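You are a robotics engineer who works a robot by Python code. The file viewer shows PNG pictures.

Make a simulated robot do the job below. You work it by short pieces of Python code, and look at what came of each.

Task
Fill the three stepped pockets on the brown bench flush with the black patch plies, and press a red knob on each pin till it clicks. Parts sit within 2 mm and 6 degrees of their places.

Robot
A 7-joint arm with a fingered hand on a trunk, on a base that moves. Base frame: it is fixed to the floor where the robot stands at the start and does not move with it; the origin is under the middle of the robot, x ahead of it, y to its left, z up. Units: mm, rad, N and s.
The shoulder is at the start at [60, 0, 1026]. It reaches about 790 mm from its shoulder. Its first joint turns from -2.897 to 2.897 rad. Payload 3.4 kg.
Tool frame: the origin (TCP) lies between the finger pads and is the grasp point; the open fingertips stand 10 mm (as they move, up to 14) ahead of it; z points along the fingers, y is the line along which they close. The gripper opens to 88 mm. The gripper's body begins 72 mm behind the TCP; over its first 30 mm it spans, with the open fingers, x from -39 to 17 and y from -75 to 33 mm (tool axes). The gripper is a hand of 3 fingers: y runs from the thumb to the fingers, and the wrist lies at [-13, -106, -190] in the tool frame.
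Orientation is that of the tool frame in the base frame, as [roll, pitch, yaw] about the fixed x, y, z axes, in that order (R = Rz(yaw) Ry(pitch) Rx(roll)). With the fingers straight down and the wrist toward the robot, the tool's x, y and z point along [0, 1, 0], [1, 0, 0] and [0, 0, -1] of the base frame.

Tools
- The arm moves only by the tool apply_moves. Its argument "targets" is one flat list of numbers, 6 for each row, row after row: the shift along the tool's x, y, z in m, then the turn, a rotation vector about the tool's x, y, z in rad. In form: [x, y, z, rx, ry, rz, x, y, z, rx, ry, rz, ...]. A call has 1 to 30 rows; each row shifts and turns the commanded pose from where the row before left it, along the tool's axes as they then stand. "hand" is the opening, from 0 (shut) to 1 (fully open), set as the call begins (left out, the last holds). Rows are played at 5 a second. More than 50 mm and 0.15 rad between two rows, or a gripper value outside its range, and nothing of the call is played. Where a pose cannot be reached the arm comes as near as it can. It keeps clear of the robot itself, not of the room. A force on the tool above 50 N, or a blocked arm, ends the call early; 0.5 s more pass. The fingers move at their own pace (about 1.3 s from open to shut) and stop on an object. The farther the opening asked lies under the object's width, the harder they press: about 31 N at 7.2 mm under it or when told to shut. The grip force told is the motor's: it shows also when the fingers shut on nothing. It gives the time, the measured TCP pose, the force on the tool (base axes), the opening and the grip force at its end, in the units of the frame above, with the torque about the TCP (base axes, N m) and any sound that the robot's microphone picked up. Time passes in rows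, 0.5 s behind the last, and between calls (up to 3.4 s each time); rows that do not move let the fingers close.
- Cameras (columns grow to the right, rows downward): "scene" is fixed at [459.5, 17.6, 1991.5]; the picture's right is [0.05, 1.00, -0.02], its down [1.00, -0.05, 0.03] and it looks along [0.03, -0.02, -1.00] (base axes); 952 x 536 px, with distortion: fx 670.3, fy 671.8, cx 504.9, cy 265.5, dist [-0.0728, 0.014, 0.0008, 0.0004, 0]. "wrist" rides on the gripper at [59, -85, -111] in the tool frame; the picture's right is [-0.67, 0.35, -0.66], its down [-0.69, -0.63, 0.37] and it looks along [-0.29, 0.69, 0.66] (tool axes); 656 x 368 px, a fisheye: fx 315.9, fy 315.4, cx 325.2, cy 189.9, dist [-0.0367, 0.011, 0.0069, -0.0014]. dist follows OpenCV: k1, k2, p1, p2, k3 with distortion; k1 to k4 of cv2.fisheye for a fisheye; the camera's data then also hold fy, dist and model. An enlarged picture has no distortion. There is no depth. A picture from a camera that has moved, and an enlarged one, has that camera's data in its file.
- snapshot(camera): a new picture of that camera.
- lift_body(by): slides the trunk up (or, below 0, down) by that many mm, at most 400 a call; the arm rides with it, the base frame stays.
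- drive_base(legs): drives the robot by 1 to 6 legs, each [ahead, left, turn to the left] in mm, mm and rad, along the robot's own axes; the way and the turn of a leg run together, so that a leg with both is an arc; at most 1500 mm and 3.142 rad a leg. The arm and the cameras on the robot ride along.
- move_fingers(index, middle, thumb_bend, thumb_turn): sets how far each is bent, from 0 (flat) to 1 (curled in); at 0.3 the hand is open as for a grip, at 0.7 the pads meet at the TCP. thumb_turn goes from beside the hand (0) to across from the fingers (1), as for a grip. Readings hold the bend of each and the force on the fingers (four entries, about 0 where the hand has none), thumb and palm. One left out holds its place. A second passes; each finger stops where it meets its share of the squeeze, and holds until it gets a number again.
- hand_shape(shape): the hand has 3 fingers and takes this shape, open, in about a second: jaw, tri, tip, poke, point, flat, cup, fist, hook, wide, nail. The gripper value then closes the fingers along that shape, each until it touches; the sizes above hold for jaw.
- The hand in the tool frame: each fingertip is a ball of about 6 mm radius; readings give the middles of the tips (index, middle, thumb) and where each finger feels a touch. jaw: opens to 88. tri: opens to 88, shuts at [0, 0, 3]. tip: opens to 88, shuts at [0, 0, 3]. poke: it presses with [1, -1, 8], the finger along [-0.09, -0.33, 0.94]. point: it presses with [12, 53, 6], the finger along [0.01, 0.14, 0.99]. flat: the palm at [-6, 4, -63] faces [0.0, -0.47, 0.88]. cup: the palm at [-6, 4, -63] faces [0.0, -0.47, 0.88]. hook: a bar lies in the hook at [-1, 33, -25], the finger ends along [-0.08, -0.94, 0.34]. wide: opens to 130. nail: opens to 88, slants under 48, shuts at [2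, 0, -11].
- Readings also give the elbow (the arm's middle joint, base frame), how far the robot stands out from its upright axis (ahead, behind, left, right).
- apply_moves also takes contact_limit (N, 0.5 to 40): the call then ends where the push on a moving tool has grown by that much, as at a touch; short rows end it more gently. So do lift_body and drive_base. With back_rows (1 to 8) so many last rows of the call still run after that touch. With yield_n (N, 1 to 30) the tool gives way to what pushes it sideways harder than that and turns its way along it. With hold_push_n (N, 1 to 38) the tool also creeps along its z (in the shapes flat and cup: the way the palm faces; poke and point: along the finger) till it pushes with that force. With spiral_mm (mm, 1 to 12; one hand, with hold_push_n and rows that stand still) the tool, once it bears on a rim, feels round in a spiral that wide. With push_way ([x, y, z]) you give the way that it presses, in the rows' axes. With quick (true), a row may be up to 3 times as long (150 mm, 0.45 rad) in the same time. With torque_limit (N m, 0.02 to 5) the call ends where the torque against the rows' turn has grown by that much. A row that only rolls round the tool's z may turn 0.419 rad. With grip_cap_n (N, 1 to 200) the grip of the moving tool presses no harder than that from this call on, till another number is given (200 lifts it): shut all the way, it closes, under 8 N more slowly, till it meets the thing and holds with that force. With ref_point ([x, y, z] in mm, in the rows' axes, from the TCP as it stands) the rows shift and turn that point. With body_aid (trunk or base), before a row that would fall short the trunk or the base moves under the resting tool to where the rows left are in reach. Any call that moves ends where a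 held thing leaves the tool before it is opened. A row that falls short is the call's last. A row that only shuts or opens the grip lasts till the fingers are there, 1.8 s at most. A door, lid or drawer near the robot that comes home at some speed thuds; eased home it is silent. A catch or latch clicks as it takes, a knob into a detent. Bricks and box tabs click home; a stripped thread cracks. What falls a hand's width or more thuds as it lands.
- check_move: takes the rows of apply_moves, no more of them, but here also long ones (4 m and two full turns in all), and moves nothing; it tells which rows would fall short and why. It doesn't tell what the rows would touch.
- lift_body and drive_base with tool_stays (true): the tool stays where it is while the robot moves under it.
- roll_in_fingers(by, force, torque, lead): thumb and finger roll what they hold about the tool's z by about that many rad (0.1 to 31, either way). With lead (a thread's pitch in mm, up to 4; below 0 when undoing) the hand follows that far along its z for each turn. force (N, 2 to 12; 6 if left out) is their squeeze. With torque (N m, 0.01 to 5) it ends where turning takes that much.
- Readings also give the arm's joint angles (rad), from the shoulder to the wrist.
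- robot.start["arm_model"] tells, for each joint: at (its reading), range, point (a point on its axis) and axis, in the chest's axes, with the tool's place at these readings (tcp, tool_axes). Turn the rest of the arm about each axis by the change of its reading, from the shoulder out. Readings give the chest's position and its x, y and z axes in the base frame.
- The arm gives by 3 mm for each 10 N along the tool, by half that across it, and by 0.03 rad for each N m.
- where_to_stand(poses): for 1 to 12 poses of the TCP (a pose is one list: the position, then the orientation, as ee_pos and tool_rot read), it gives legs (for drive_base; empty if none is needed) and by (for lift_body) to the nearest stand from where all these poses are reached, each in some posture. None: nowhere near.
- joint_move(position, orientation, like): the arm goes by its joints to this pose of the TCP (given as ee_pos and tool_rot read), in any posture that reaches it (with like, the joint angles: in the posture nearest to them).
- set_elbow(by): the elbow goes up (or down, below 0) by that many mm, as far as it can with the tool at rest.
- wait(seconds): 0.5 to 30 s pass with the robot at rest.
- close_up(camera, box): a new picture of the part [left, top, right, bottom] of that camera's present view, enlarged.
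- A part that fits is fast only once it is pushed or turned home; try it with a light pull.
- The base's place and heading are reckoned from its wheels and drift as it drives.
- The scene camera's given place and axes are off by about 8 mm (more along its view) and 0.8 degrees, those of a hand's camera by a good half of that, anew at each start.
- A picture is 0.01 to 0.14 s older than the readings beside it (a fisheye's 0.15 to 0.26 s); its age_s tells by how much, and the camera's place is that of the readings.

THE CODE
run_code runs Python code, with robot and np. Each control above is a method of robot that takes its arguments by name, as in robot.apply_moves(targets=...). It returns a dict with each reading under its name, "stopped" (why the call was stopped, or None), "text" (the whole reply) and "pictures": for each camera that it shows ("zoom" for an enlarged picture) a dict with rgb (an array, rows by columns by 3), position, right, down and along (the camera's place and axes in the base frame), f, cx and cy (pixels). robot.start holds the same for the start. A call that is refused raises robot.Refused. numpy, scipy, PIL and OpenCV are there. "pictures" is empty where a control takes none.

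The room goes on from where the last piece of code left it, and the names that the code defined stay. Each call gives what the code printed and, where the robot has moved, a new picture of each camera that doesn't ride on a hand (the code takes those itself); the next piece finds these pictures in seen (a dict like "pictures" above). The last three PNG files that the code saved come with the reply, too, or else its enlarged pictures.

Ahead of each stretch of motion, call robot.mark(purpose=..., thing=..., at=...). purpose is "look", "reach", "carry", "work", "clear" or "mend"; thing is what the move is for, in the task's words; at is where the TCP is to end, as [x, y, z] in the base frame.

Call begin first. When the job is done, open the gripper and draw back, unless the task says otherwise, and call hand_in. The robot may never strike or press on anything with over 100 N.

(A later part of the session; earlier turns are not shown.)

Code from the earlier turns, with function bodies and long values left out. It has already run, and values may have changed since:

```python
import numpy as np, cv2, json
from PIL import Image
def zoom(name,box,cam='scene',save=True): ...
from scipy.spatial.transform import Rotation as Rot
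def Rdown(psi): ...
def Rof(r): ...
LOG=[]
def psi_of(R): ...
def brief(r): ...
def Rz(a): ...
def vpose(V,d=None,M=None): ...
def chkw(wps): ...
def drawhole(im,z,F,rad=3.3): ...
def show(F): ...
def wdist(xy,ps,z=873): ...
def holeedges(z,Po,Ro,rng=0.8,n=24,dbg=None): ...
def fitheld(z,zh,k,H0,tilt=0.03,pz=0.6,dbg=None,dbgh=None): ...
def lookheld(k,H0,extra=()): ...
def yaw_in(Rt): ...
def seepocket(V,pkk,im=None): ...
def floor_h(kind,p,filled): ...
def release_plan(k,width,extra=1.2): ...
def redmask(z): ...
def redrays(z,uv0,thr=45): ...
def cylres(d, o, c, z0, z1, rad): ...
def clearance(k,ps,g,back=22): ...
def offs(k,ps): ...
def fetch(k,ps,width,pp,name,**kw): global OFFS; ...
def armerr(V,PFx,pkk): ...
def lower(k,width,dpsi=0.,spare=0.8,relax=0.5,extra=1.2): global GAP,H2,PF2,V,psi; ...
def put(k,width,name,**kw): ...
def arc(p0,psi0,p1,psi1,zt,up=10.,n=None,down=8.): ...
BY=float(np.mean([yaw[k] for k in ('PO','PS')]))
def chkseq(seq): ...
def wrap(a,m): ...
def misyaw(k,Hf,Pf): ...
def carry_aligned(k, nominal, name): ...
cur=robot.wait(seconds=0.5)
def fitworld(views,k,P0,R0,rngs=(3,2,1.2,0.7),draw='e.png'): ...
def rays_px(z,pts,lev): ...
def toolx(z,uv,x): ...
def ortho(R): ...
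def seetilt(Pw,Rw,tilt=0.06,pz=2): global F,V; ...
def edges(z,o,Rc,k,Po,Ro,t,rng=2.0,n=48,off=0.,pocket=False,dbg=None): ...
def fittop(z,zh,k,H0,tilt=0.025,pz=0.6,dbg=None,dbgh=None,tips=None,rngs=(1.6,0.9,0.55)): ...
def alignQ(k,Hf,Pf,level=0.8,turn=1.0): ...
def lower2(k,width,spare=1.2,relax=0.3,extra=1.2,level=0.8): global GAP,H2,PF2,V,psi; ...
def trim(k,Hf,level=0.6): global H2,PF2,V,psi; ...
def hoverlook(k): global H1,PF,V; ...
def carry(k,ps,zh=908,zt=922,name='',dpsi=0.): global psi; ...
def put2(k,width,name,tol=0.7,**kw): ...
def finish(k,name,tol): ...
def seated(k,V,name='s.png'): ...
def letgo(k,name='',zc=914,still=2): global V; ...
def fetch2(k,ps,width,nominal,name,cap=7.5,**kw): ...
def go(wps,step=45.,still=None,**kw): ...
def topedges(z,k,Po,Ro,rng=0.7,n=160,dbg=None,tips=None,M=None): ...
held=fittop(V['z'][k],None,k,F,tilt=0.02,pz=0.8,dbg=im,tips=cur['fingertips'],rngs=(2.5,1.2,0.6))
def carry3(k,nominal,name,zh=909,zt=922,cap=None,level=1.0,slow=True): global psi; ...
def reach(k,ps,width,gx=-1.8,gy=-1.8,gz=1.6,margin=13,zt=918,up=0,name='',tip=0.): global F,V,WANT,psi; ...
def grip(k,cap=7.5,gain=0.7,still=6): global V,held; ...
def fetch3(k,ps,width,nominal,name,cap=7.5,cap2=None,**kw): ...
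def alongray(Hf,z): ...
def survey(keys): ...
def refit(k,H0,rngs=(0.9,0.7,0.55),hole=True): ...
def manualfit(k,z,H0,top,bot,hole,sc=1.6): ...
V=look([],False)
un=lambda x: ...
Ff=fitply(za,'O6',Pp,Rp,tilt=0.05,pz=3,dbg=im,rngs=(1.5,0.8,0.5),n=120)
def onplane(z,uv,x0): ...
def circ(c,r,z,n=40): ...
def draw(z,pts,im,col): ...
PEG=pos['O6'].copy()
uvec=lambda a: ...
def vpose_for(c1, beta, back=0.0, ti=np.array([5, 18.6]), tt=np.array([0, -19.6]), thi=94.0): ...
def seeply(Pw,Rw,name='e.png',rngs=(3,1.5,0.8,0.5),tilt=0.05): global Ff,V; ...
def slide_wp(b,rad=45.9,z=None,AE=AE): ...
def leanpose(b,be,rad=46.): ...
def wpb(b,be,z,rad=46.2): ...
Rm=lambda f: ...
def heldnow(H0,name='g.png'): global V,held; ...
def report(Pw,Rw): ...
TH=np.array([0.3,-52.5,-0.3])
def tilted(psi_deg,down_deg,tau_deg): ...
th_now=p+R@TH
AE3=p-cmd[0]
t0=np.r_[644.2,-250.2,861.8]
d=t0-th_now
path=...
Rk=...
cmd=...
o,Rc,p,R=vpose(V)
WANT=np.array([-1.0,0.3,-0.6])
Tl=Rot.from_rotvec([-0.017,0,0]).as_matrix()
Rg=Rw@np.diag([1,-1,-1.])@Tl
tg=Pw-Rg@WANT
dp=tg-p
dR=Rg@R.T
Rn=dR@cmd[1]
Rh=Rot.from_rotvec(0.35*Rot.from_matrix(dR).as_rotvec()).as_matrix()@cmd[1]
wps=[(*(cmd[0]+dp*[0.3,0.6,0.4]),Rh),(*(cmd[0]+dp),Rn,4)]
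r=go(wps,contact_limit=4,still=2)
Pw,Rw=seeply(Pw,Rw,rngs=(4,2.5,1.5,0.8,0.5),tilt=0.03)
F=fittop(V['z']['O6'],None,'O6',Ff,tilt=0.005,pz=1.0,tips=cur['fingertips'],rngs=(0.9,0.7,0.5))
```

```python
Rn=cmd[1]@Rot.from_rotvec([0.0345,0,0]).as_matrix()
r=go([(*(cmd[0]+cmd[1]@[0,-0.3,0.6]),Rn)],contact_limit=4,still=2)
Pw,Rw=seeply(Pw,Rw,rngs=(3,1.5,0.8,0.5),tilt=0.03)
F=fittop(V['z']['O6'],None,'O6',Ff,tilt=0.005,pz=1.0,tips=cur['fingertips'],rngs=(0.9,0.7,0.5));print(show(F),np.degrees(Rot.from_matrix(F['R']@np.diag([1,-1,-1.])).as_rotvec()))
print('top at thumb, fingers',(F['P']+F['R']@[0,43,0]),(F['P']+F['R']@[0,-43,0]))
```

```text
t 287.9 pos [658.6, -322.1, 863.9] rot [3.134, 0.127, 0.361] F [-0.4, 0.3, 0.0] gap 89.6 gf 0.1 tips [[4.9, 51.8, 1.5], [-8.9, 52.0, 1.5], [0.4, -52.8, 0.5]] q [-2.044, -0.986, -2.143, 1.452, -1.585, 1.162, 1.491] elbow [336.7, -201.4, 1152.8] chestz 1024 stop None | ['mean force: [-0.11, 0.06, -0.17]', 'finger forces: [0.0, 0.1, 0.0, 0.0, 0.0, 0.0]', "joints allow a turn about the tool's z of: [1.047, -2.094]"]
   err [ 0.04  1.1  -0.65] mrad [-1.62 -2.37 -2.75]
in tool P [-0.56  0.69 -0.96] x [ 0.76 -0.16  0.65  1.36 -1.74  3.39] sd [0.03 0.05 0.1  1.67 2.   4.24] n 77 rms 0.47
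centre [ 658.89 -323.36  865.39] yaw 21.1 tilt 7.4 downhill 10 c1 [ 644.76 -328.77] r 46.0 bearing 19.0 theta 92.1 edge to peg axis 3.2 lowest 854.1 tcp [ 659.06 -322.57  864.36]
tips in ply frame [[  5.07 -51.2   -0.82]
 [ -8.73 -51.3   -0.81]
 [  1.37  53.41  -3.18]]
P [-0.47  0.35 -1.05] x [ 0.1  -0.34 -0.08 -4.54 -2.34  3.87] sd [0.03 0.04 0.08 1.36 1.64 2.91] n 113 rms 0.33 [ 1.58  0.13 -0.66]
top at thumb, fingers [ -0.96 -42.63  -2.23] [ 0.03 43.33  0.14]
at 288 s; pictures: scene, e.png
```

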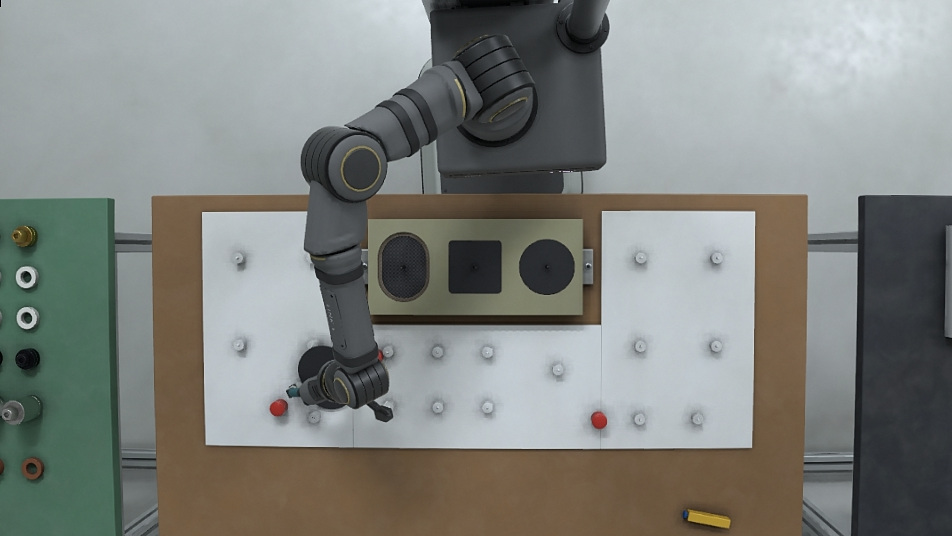

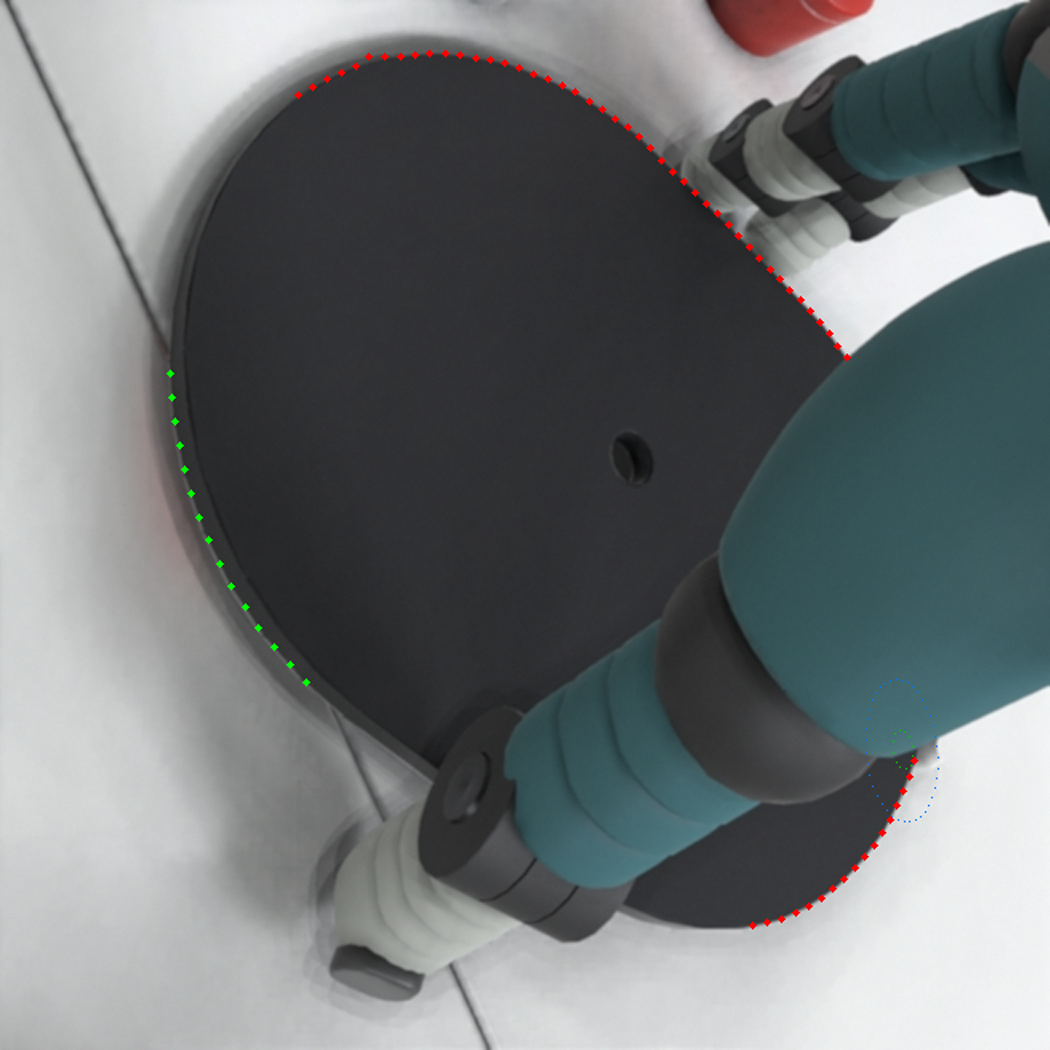

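```python
r=go([],still=6,hand=79/130,grip_cap_n=7.5)
heldnow(F);print(cur['bend']);print('top at thumb, fingers',(held['P']+held['R']@[0,43,0]),(held['P']+held['R']@[0,-43,0]))
```

```text
t 290.1 pos [658.1, -323.7, 867.0] rot [3.132, 0.127, 0.36] F [0.9, -1.0, 2.3] gap 85.3 gf 6.2 tips [[5.1, 46.0, 2.5], [-9.1, 46.4, 2.3], [0.2, -49.8, 0.8]] q [-2.044, -0.984, -2.143, 1.452, -1.585, 1.162, 1.491] elbow [331.2, -202.1, 1153.7] chestz 1024 stop None | ['mean force: [0.66, -0.38, 1.6]', 'finger forces: [6.7, 3.1, 0.1, 0.1, 8.6, 0.0]', 'touch: [[5.0, 41.0, 2.4], [-8.6, 41.8, 3.2], [0.8, -44.9, -1.1]]', "joints allow a turn about the tool's z of: [1.047, -2.094]"]
   err [-0.46 -0.5   2.45] mrad [-3.48 -3.08 -3.49]
sil P [-0.74 -1.85  0.02] x [-0.28 -2.2   1.07 24.33  0.76 -1.3 ] sd [0.03 0.05 0.11 1.77 2.2  4.73] n 65 rms 0.57
held P [-0.64 -2.1   0.08] x [ 0.1  -0.25  0.06 -7.37  1.68 -2.12] sd [0.03 0.04 0.08 1.35 1.58 2.83] n 109 rms 0.33 [ 2.55 -0.02 -0.46]
[0.32, 0.34, 0.33, 0.97]
top at thumb, fingers [ -0.99 -45.06  -1.84] [-0.3  40.86  1.99]
at 290 s; pictures: scene, g.png
```

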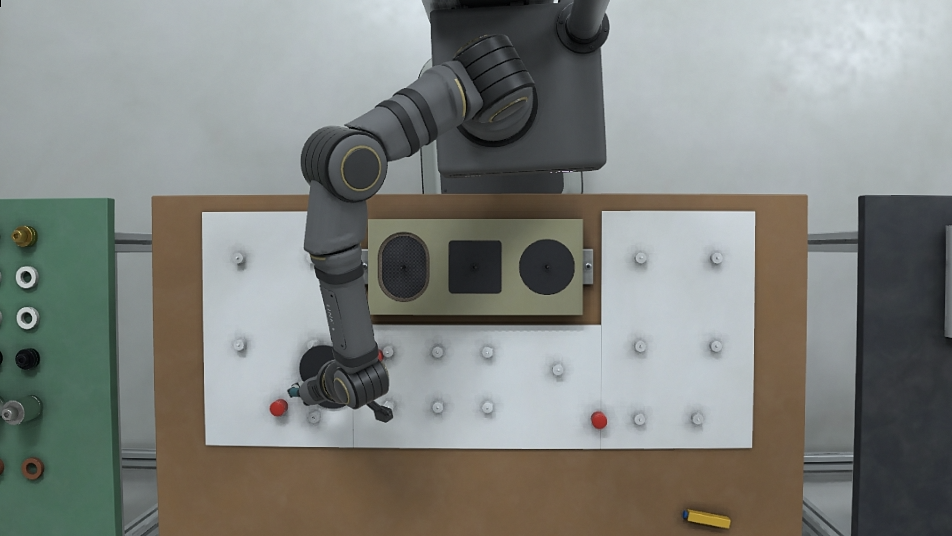

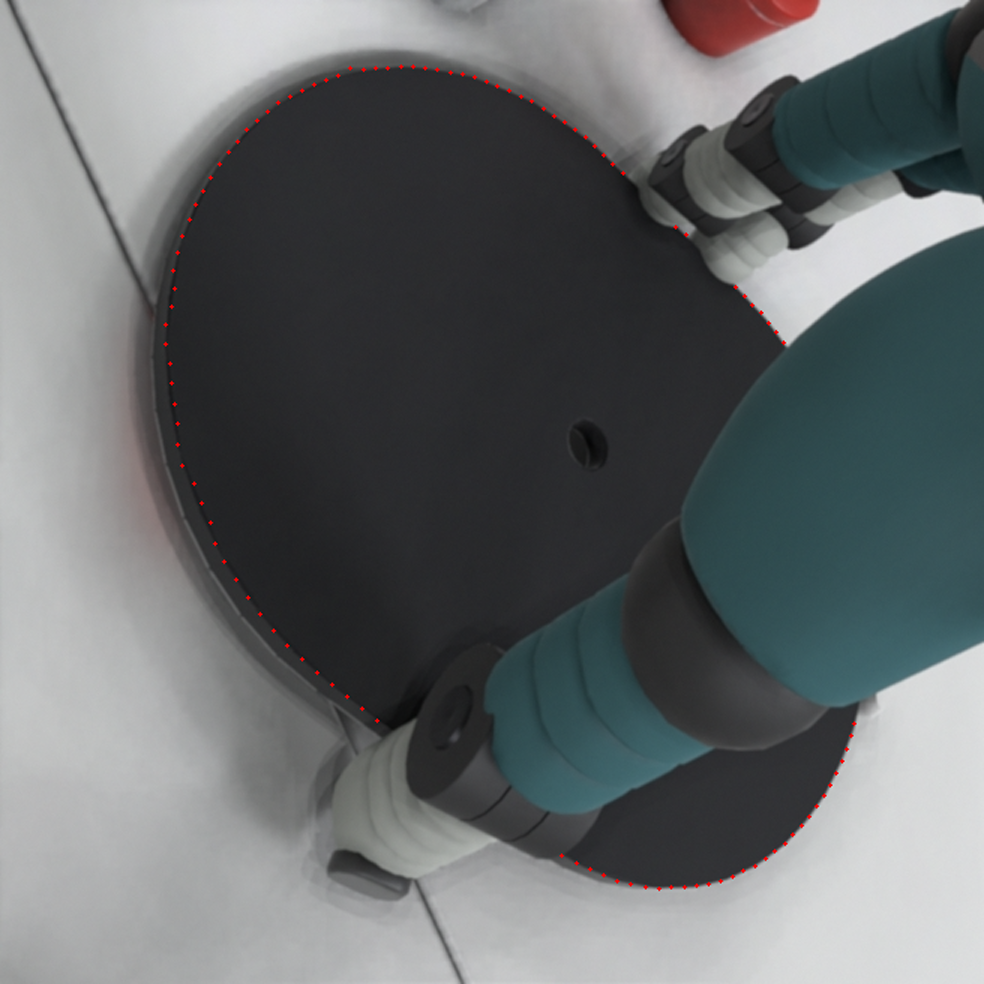

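```python
robot.mark(purpose='carry',thing='largest oval patch ply',at=[475.,-177.,892.])
r=go([(*(cmd[0]+[0,0,4.5]),cmd[1],2.3)],still=2)
if r['stopped']: cmd=[np.array(r['ee_pos']),Rof(r)]
heldnow(held);print(cur['bend'],'ply centre',vpose(V)[2]+vpose(V)[3]@held['P']);print('top at thumb, fingers',(held['P']+held['R']@[0,43,0]),(held['P']+held['R']@[0,-43,0]))
```

```text
t 291.9 pos [658.4, -321.9, 869.4] rot [3.134, 0.127, 0.361] F [-0.7, 0.0, -0.4] gap 83.0 gf 7.0 tips [[5.1, 46.0, 2.5], [-9.1, 46.4, 2.3], [-0.2, -49.4, 2.1]] q [-2.042, -0.979, -2.136, 1.45, -1.578, 1.168, 1.484] elbow [332.7, -199.3, 1155.0] chestz 1024 stop None | ['mean force: [0.01, -0.2, -0.25]', 'finger forces: [3.9, 3.7, 0.0, 0.1, 7.2, 0.0]', 'touch: [[4.3, 42.4, 3.3], [-8.9, 41.6, 3.2], [0.0, -44.1, 0.3]]', "joints allow a turn about the tool's z of: [1.047, -1.92]"]
   err [-0.16  1.3   0.35] mrad [-1.62 -2.37 -2.75]
sil P [-0.84 -1.89  0.72] x [-0.19  0.21  0.64  6.8  45.64  5.47] sd [0.04 0.05 0.12 2.15 2.55 5.16] n 60 rms 0.54
held P [-0.74 -2.13  0.86] x [ 0.09 -0.24  0.14 -9.21  3.25 -6.05] sd [0.02 0.04 0.08 1.27 1.58 2.65] n 112 rms 0.27 [ 2.39 -2.82 -0.51]
[0.33, 0.34, 0.32, 0.97] ply centre [ 657.53 -320.95  868.57]
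top at thumb, fingers [ -1.08 -45.09  -0.94] [-0.41 40.83  2.67]
at 292 s; pictures: scene, g.png
```

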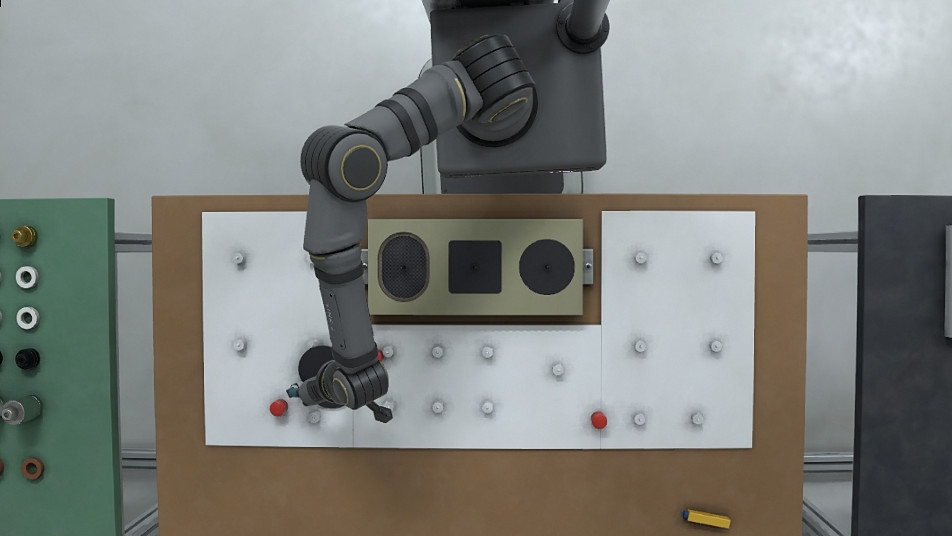

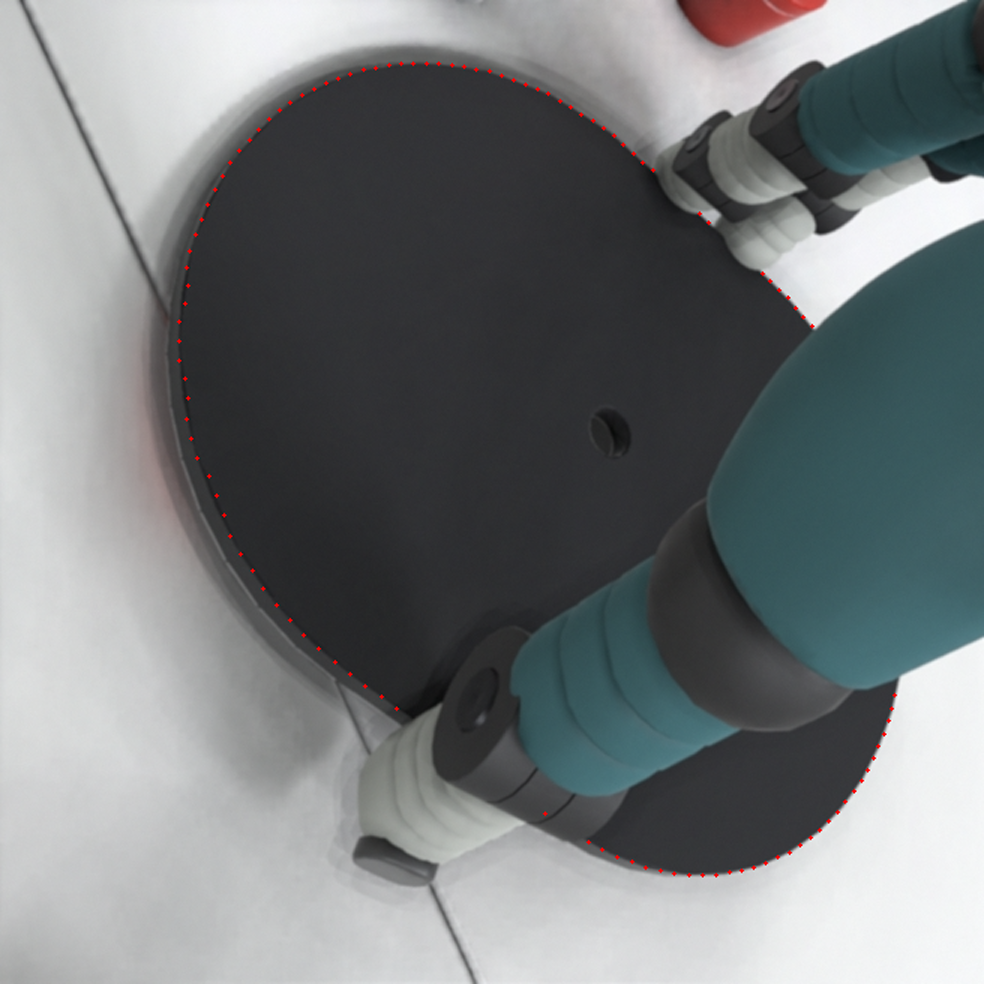

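```python
h0=held;z0=V['z']['O6']['rgb'].astype(float)
o,Rc,p,R=vpose(V);report(p+R@held['P'],R@held['R'])
heldnow(held);print('top at thumb, fingers',(held['P']+held['R']@[0,43,0]),(held['P']+held['R']@[0,-43,0]))
o,Rc,p,R=vpose(V);report(p+R@held['P'],R@held['R'])
z=zoom('a',[275,325,365,420])
zz=robot.close_up(camera='wrist',box=[170,140,290,260])['pictures']['zoom'];Image.fromarray(np.clip(zz['rgb']*1.3,0,255).astype(np.uint8)).save('b.png')
```

```text
centre [ 657.53 -320.95  868.57] yaw 21.3 tilt 10.2 downhill 10 c1 [ 643.42 -326.37] r 45.6 bearing 22.4 theta 88.8 edge to peg axis 3.0 lowest [ 712.35 -308.72  854.5 ]
underside over the post [[ 601.65 -335.05  874.96]
 [ 602.22 -337.46  874.93]
 [ 602.93 -339.83  874.88]
 [ 603.76 -342.16  874.8 ]
 [ 604.73 -344.43  874.7 ]
 [ 605.83 -346.65  874.57]
 [ 607.05 -348.8   874.42]]
sil P [-0.82 -1.89  0.78] x [-0.07  0.24 -0.08  8.08 -2.11  3.29] sd [0.04 0.05 0.12 2.05 2.71 5.42] n 61 rms 0.53
held P [-0.73 -2.14  0.86] x [ 0.09 -0.25  0.08 -7.84  1.93 -3.15] sd [0.03 0.04 0.08 1.3  1.59 2.69] n 113 rms 0.30 [ 2.41 -2.81 -0.51]
top at thumb, fingers [ -1.07 -45.1   -0.95] [-0.39 40.82  2.68]
centre [ 657.54 -320.94  868.57] yaw 21.3 tilt 10.2 downhill 10 c1 [ 643.43 -326.35] r 45.6 bearing 22.4 theta 88.8 edge to peg axis 3.0 lowest [ 712.36 -308.69  854.51]
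underside over the post [[ 601.66 -335.04  874.95]
 [ 602.23 -337.45  874.92]
 [ 602.94 -339.82  874.87]
 [ 603.78 -342.15  874.79]
 [ 604.74 -344.43  874.68]
 [ 605.84 -346.64  874.56]
 [ 607.06 -348.79  874.4 ]]
at 292 s; pictures: g.png, a.png, b.png
```

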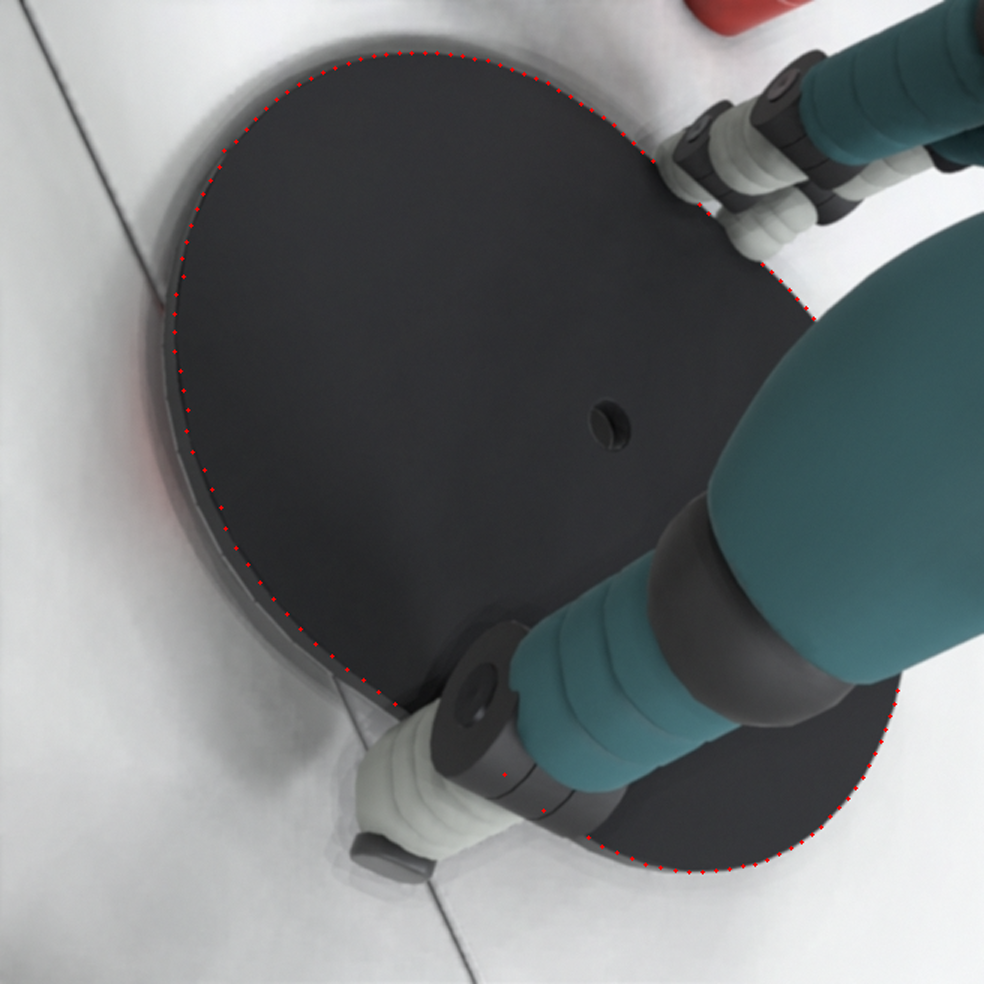

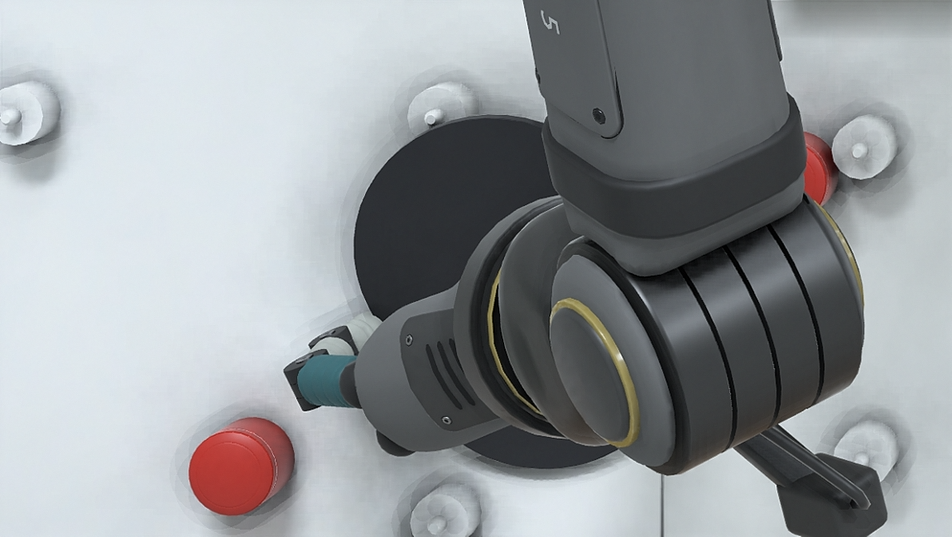

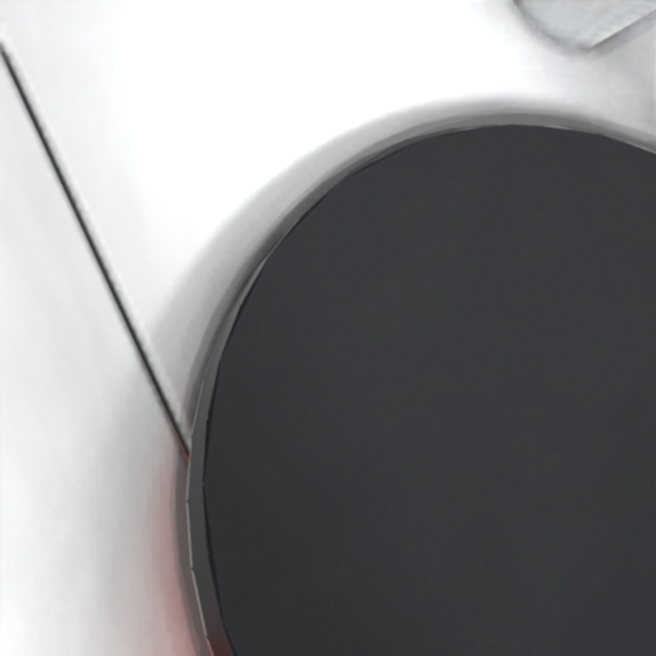

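```python
nw=(R@held['R'])[:,2];ax=np.cross(nw,[0,0,1]);ang=np.arcsin(np.linalg.norm(ax));ax/=np.linalg.norm(ax)
Rn=Rot.from_rotvec(ax*ang*0.5).as_matrix()@cmd[1]
Rh=Rot.from_rotvec(ax*ang*0.25).as_matrix()@cmd[1]
r=go([(*(cmd[0]+[0,0,2.5]),Rh),(*(cmd[0]+[0,0,5]),Rn)],still=2)
if r['stopped']: cmd=[np.array(r['ee_pos']),Rof(r)]
heldnow(held);print(cur['bend']);print('top at thumb, fingers',(held['P']+held['R']@[0,43,0]),(held['P']+held['R']@[0,-43,0]))
o,Rc,p,R=vpose(V);report(p+R@held['P'],R@held['R'])
```

```text
t 293.3 pos [658.0, -322.2, 873.4] rot [3.117, 0.043, 0.36] F [-0.3, 0.0, -0.7] gap 84.6 gf 7.2 tips [[4.3, 45.3, 4.2], [-10.0, 46.3, 3.3], [-0.2, -49.4, 2.1]] q [-1.976, -0.946, -2.11, 1.527, -1.595, 1.093, 1.555] elbow [320.7, -205.9, 1162.1] chestz 1024 stop None | ['mean force: [0.13, 0.04, -0.52]', 'finger forces: [5.3, 4.0, 0.1, 0.1, 9.4, 0.1]', 'touch: [[4.4, 42.9, 3.4], [-10.6, 41.9, 2.8], [0.0, -44.0, 0.1]]', "joints allow a turn about the tool's z of: [1.047, -2.094]"]
   err [-0.56  1.   -0.65] mrad [-2.48  0.9  -2.49]
sil P [-0.9  -1.71  1.14] x [-0.17  0.43  0.28  6.72 99.77  2.55] sd [0.06 0.05 0.15 2.92 4.2  7.1 ] n 57 rms 0.59
held P [-0.84 -1.9   1.27] x [ 0.06 -0.2   0.14 -7.71  3.09 -4.29] sd [0.03 0.04 0.07 1.3  1.76 2.72] n 109 rms 0.27 [ 2.31 -8.71 -0.56]
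[0.33, 0.34, 0.33, 0.97]
top at thumb, fingers [ -1.13 -44.86  -0.48] [-0.55 41.06  3.03]
centre [ 657.64 -321.29  872.41] yaw 21.2 tilt 11.3 downhill 16 c1 [ 643.55 -326.71] r 45.6 bearing 21.9 theta 89.2 edge to peg axis 3.1 lowest [ 711.14 -304.46  857.28]
underside over the post [[ 601.72 -334.53  879.86]
 [ 602.25 -336.95  879.89]
 [ 602.91 -339.33  879.89]
 [ 603.71 -341.68  879.86]
 [ 604.64 -343.97  879.81]
 [ 605.7  -346.21  879.72]
 [ 606.88 -348.38  879.61]]
at 293 s; pictures: scene, g.png
```

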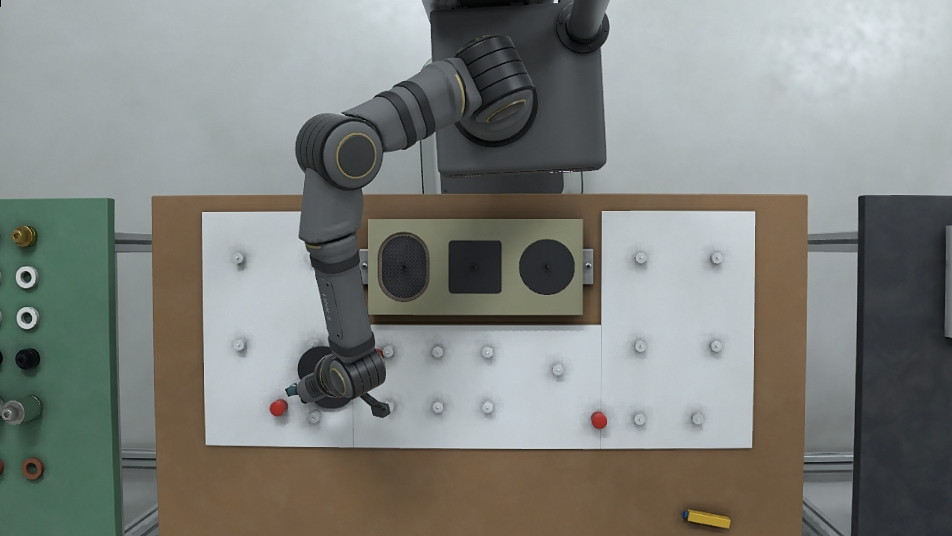

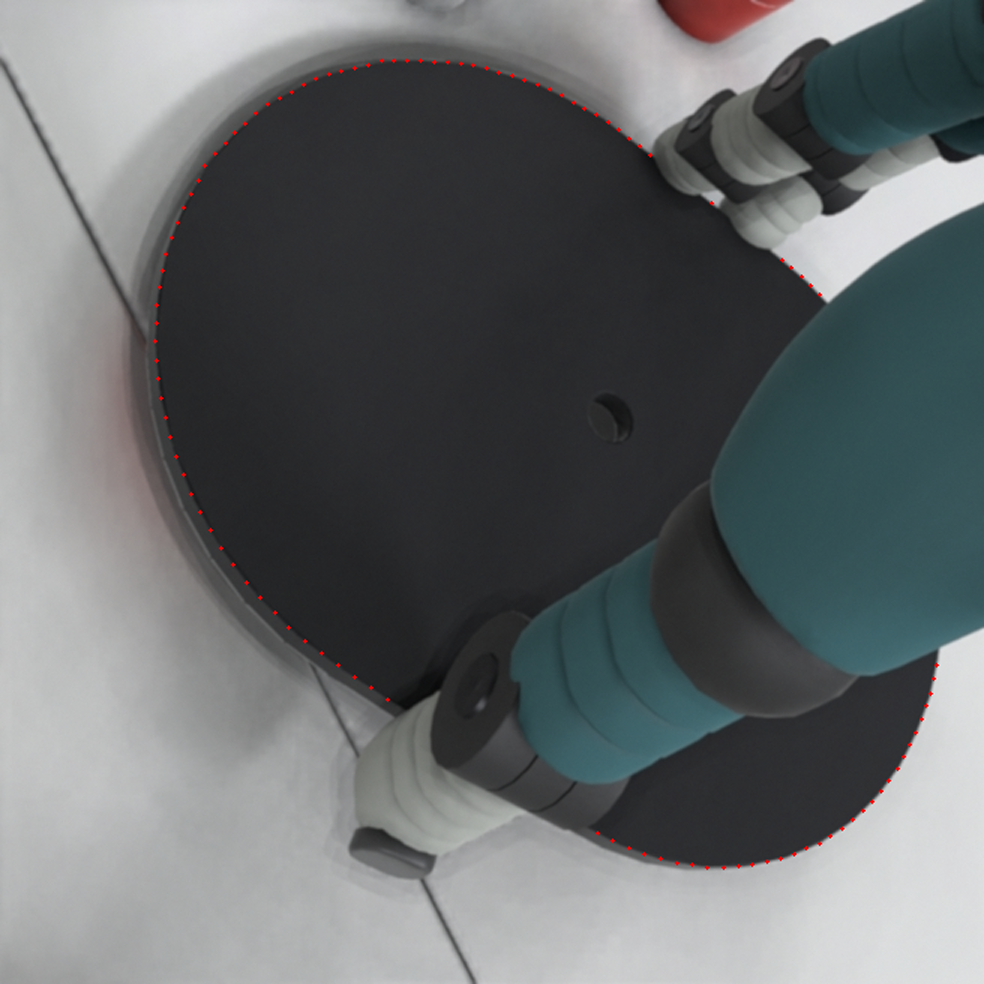

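```python
heldnow(held);print('top at thumb, fingers',(held['P']+held['R']@[0,43,0]),(held['P']+held['R']@[0,-43,0]))
r=robot.wait(seconds=1.0);cur=r;brief(r)
heldnow(held);print('top at thumb, fingers',(held['P']+held['R']@[0,43,0]),(held['P']+held['R']@[0,-43,0]))
o,Rc,p,R=vpose(V);report(p+R@held['P'],R@held['R'])
```

```text
sil P [-0.81 -1.84  1.37] x [ 0.03  0.07  0.1  -0.01  3.27 -3.32] sd [0.06 0.09 0.14 2.99 4.15 7.23] n 53 rms 0.33
held P [-0.86 -1.9   1.3 ] x [-0.05 -0.06 -0.07 -0.13 -3.05  3.09] sd [0.03 0.04 0.07 1.3  1.76 2.7 ] n 109 rms 0.25 [ 2.3  -8.72 -0.55]
top at thumb, fingers [ -1.14 -44.86  -0.45] [-0.58 41.06  3.05]
t 294.3 pos [657.9, -322.2, 873.3] rot [3.117, 0.043, 0.36] F [0.3, 0.3, -0.7] gap 80.2 gf 7.7 tips [[5.4, 46.7, 3.0], [-8.4, 47.1, 2.8], [0.0, -46.5, 1.7]] q [-1.976, -0.946, -2.11, 1.527, -1.595, 1.093, 1.555] elbow [320.7, -205.9, 1162.1] chestz 1024 stop None | ['mean force: [-0.21, 0.07, -0.52]', 'finger forces: [4.1, 5.0, 0.1, 0.1, 8.9, 0.0]', 'touch: [[4.8, 43.7, 3.3], [-8.6, 42.9, 3.0], [0.2, -43.3, 1.1]]']
sil P [-0.91 -0.55  1.64] x [ -0.06   1.35   0.34 -10.78 -55.42   2.06] sd [0.04 0.06 0.14 2.1  3.44 6.3 ] n 58 rms 0.38
held P [-0.88 -0.8   1.59] x [ 0.04 -0.24 -0.05 -4.65 -1.37  4.53] sd [0.03 0.04 0.07 1.25 1.63 2.53] n 112 rms 0.25 [ 1.45 -5.46 -0.92]
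top at thumb, fingers [ -1.52 -43.78   0.47] [-0.24 42.18  2.71]
centre [ 657.94 -322.35  872.09] yaw 21.5 tilt 8.0 downhill 20 c1 [ 643.87 -327.89] r 45.5 bearing 20.4 theta 91.1 edge to peg axis 2.7 lowest [ 711.31 -302.63  860.19]
underside over the post [[ 601.51 -334.46  876.16]
 [ 601.96 -336.89  876.22]
 [ 602.55 -339.29  876.25]
 [ 603.28 -341.66  876.27]
 [ 604.15 -343.98  876.27]
 [ 605.14 -346.25  876.24]
 [ 606.26 -348.46  876.2 ]
 [ 607.51 -350.6   876.14]]
at 294 s; pictures: scene, g.png
```

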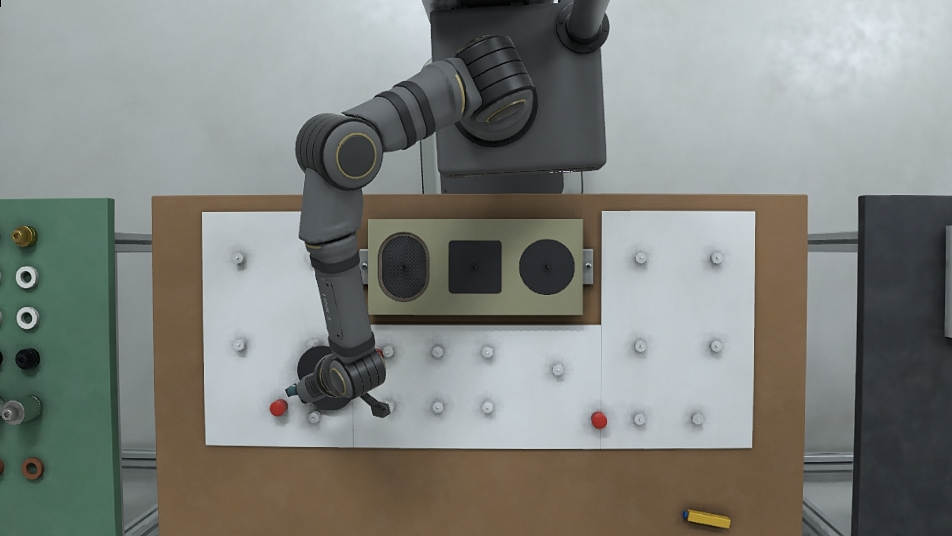

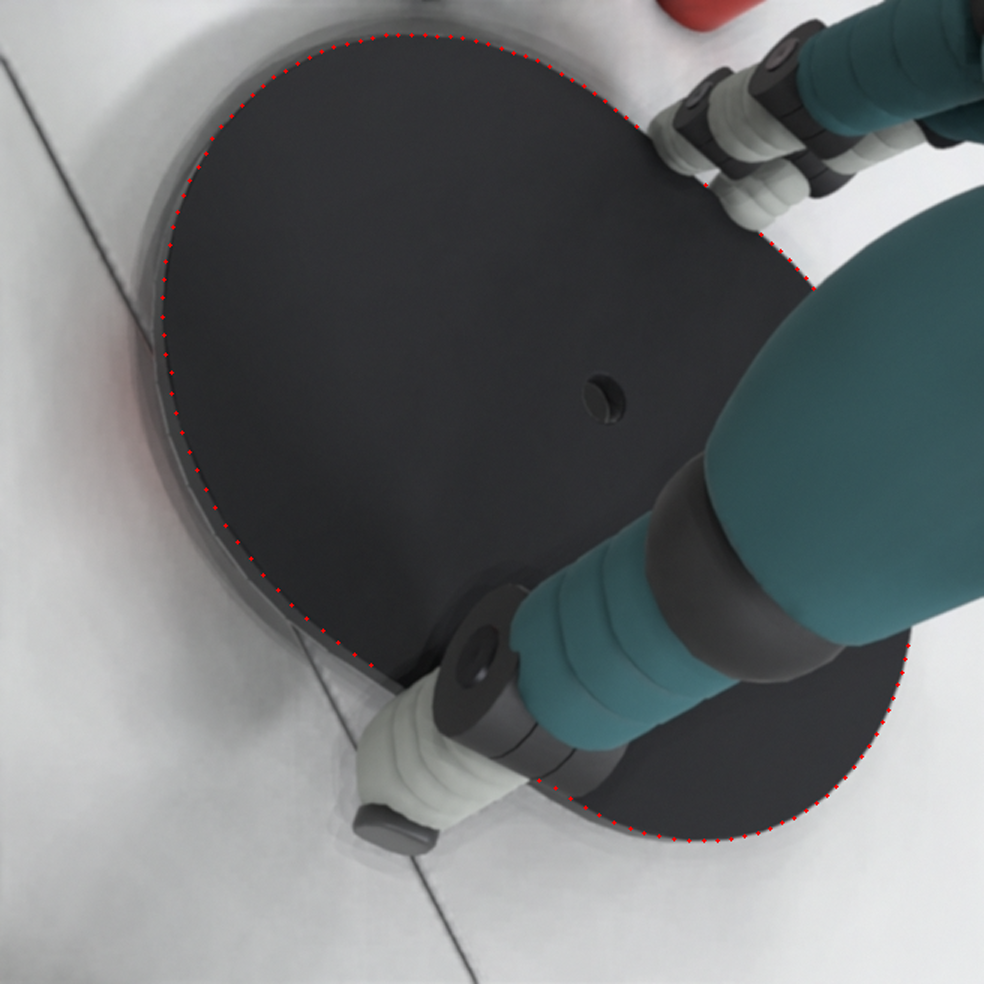

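```python
Rn=Rz(BY)@held['R'].T;U,_,Vt=np.linalg.svd(Rn);Rn=U@Vt
tg=np.r_[PEG,880.]-Rn@held['P']-(p-cmd[0])*0.5
R0c=cmd[1].copy();p0=cmd[0].copy();rv=Rot.from_matrix(R0c.T@Rn).as_rotvec()
wps=[(*(p0+(tg-p0)*[f,f,g]),R0c@Rot.from_rotvec(rv*h).as_matrix()) for f,g,h in ((0.08,0.4,0.15),(0.3,0.75,0.4),(0.6,0.95,0.65),(0.87,1,0.88),(1,1,1))]
print(np.array([x[:3] for x in wps]),chkw(wps))
robot.mark(purpose='carry',thing='largest oval patch ply',at=[float(x) for x in tg])
r=go(wps,still=2)
if r['stopped']: cmd=[np.array(r['ee_pos']),Rof(r)]
psi=psi_of(cmd[1])
heldnow(held);print(cur['bend']);print('top at thumb, fingers',(held['P']+held['R']@[0,43,0]),(held['P']+held['R']@[0,-43,0]))
o,Rc,p,R=vpose(V);Rw=R@held['R'];print(p+R@held['P'],np.degrees(Rot.from_matrix(Rw).as_euler('xyz')))
```

```text
[[ 654.   -324.93  877.18]
 [ 641.48 -329.68  879.92]
 [ 624.4  -336.16  881.49]
 [ 609.04 -342.    881.88]
 [ 601.64 -344.8   881.88]] every row is in reach
t 296.7 pos [599.8, -342.6, 881.8] rot [3.116, -0.094, -0.069] F [0.9, 0.6, 0.0] gap 81.3 gf 7.7 tips [[4.4, 42.4, 5.1], [-9.5, 48.1, 3.7], [1.3, -46.2, 3.2]] q [-1.852, -0.841, -2.108, 1.677, -1.543, 1.175, 1.983] elbow [289.7, -202.2, 1185.4] chestz 1024 stop None | ['mean force: [0.03, 0.14, -0.71]', 'finger forces: [1.2, 6.0, 0.0, 0.1, 7.2, 0.0]', 'touch: [[3.4, 40.4, 9.2], [-10.3, 44.7, 2.8], [0.9, -41.0, 1.5]]', "joints allow a turn about the tool's z of: [1.396, -2.967]"]
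   err [-1.84  2.2  -0.08] mrad [-0.84  1.49 -2.71]
sil P [-0.98 -0.77  2.6 ] x [-0.1   0.03  1.01  0.35 98.9  -5.37] sd [0.05 0.09 0.13 2.9  3.87 6.6 ] n 54 rms 0.25
held P [-0.95 -0.76  2.73] x [ 0.03  0.01  0.13 -2.75  3.54 -7.21] sd [0.03 0.04 0.07 1.24 1.81 2.51] n 112 rms 0.20 [  1.21 -11.33  -0.29]
[0.36, 0.32, 0.32, 0.97]
top at thumb, fingers [ -1.08 -43.75   1.81] [-0.82 42.23  3.66]
[ 600.48 -342.03  878.38] [-0.23  5.96 -3.83]
at 297 s; pictures: scene, g.png
```

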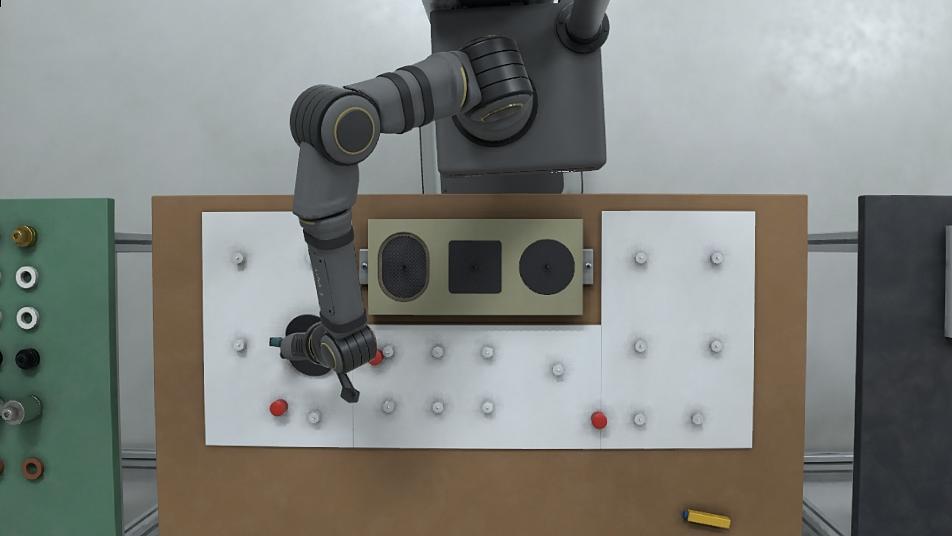

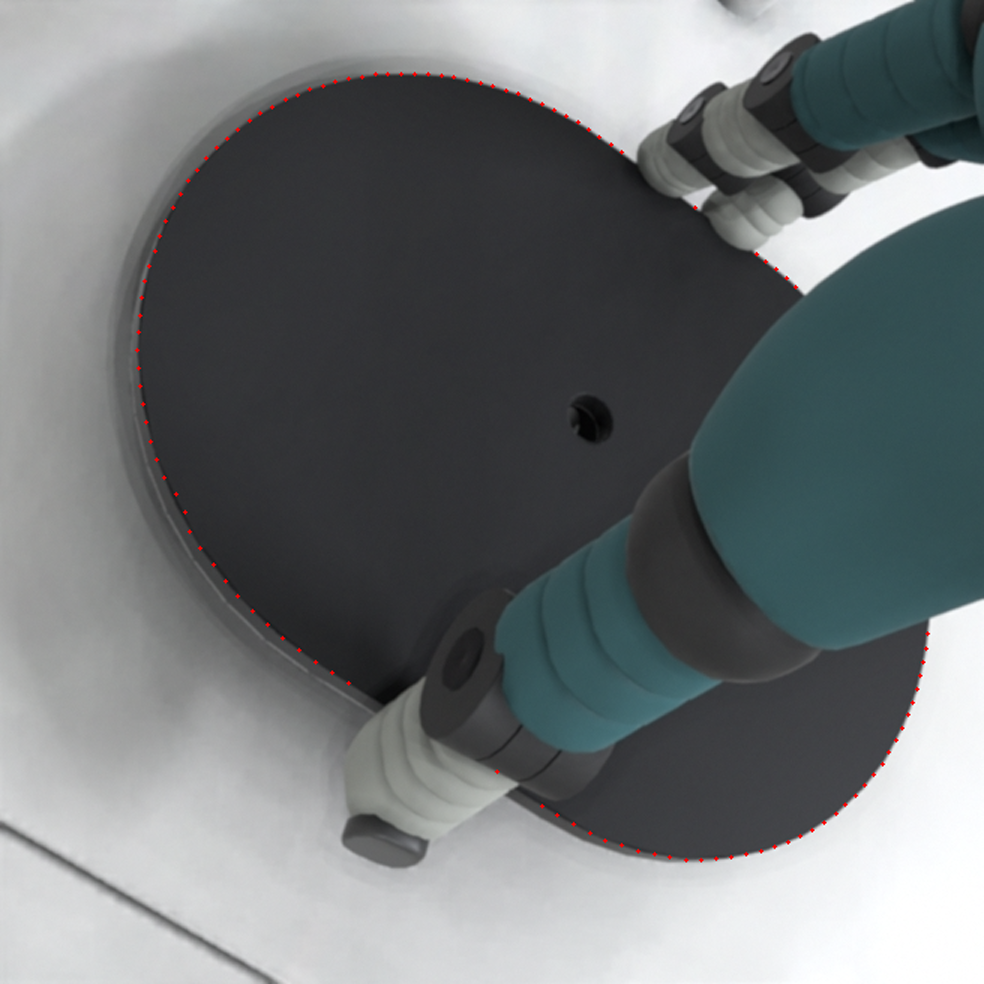

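```python
V=lookheld('O6',held)
w=V['full'];Image.fromarray(cv2.resize(w['rgb'],None,fx=2,fy=2,interpolation=cv2.INTER_CUBIC)).save('w.png')
Image.fromarray(cv2.resize(np.clip(V['z']['O6']['rgb']*1.3,0,255).astype(np.uint8),None,fx=1.5,fy=1.5,interpolation=cv2.INTER_CUBIC)).save('g.png')
z=zoom('a',[255,290,385,400])
```

```text
at 297 s; pictures: w.png, g.png, a.png
```

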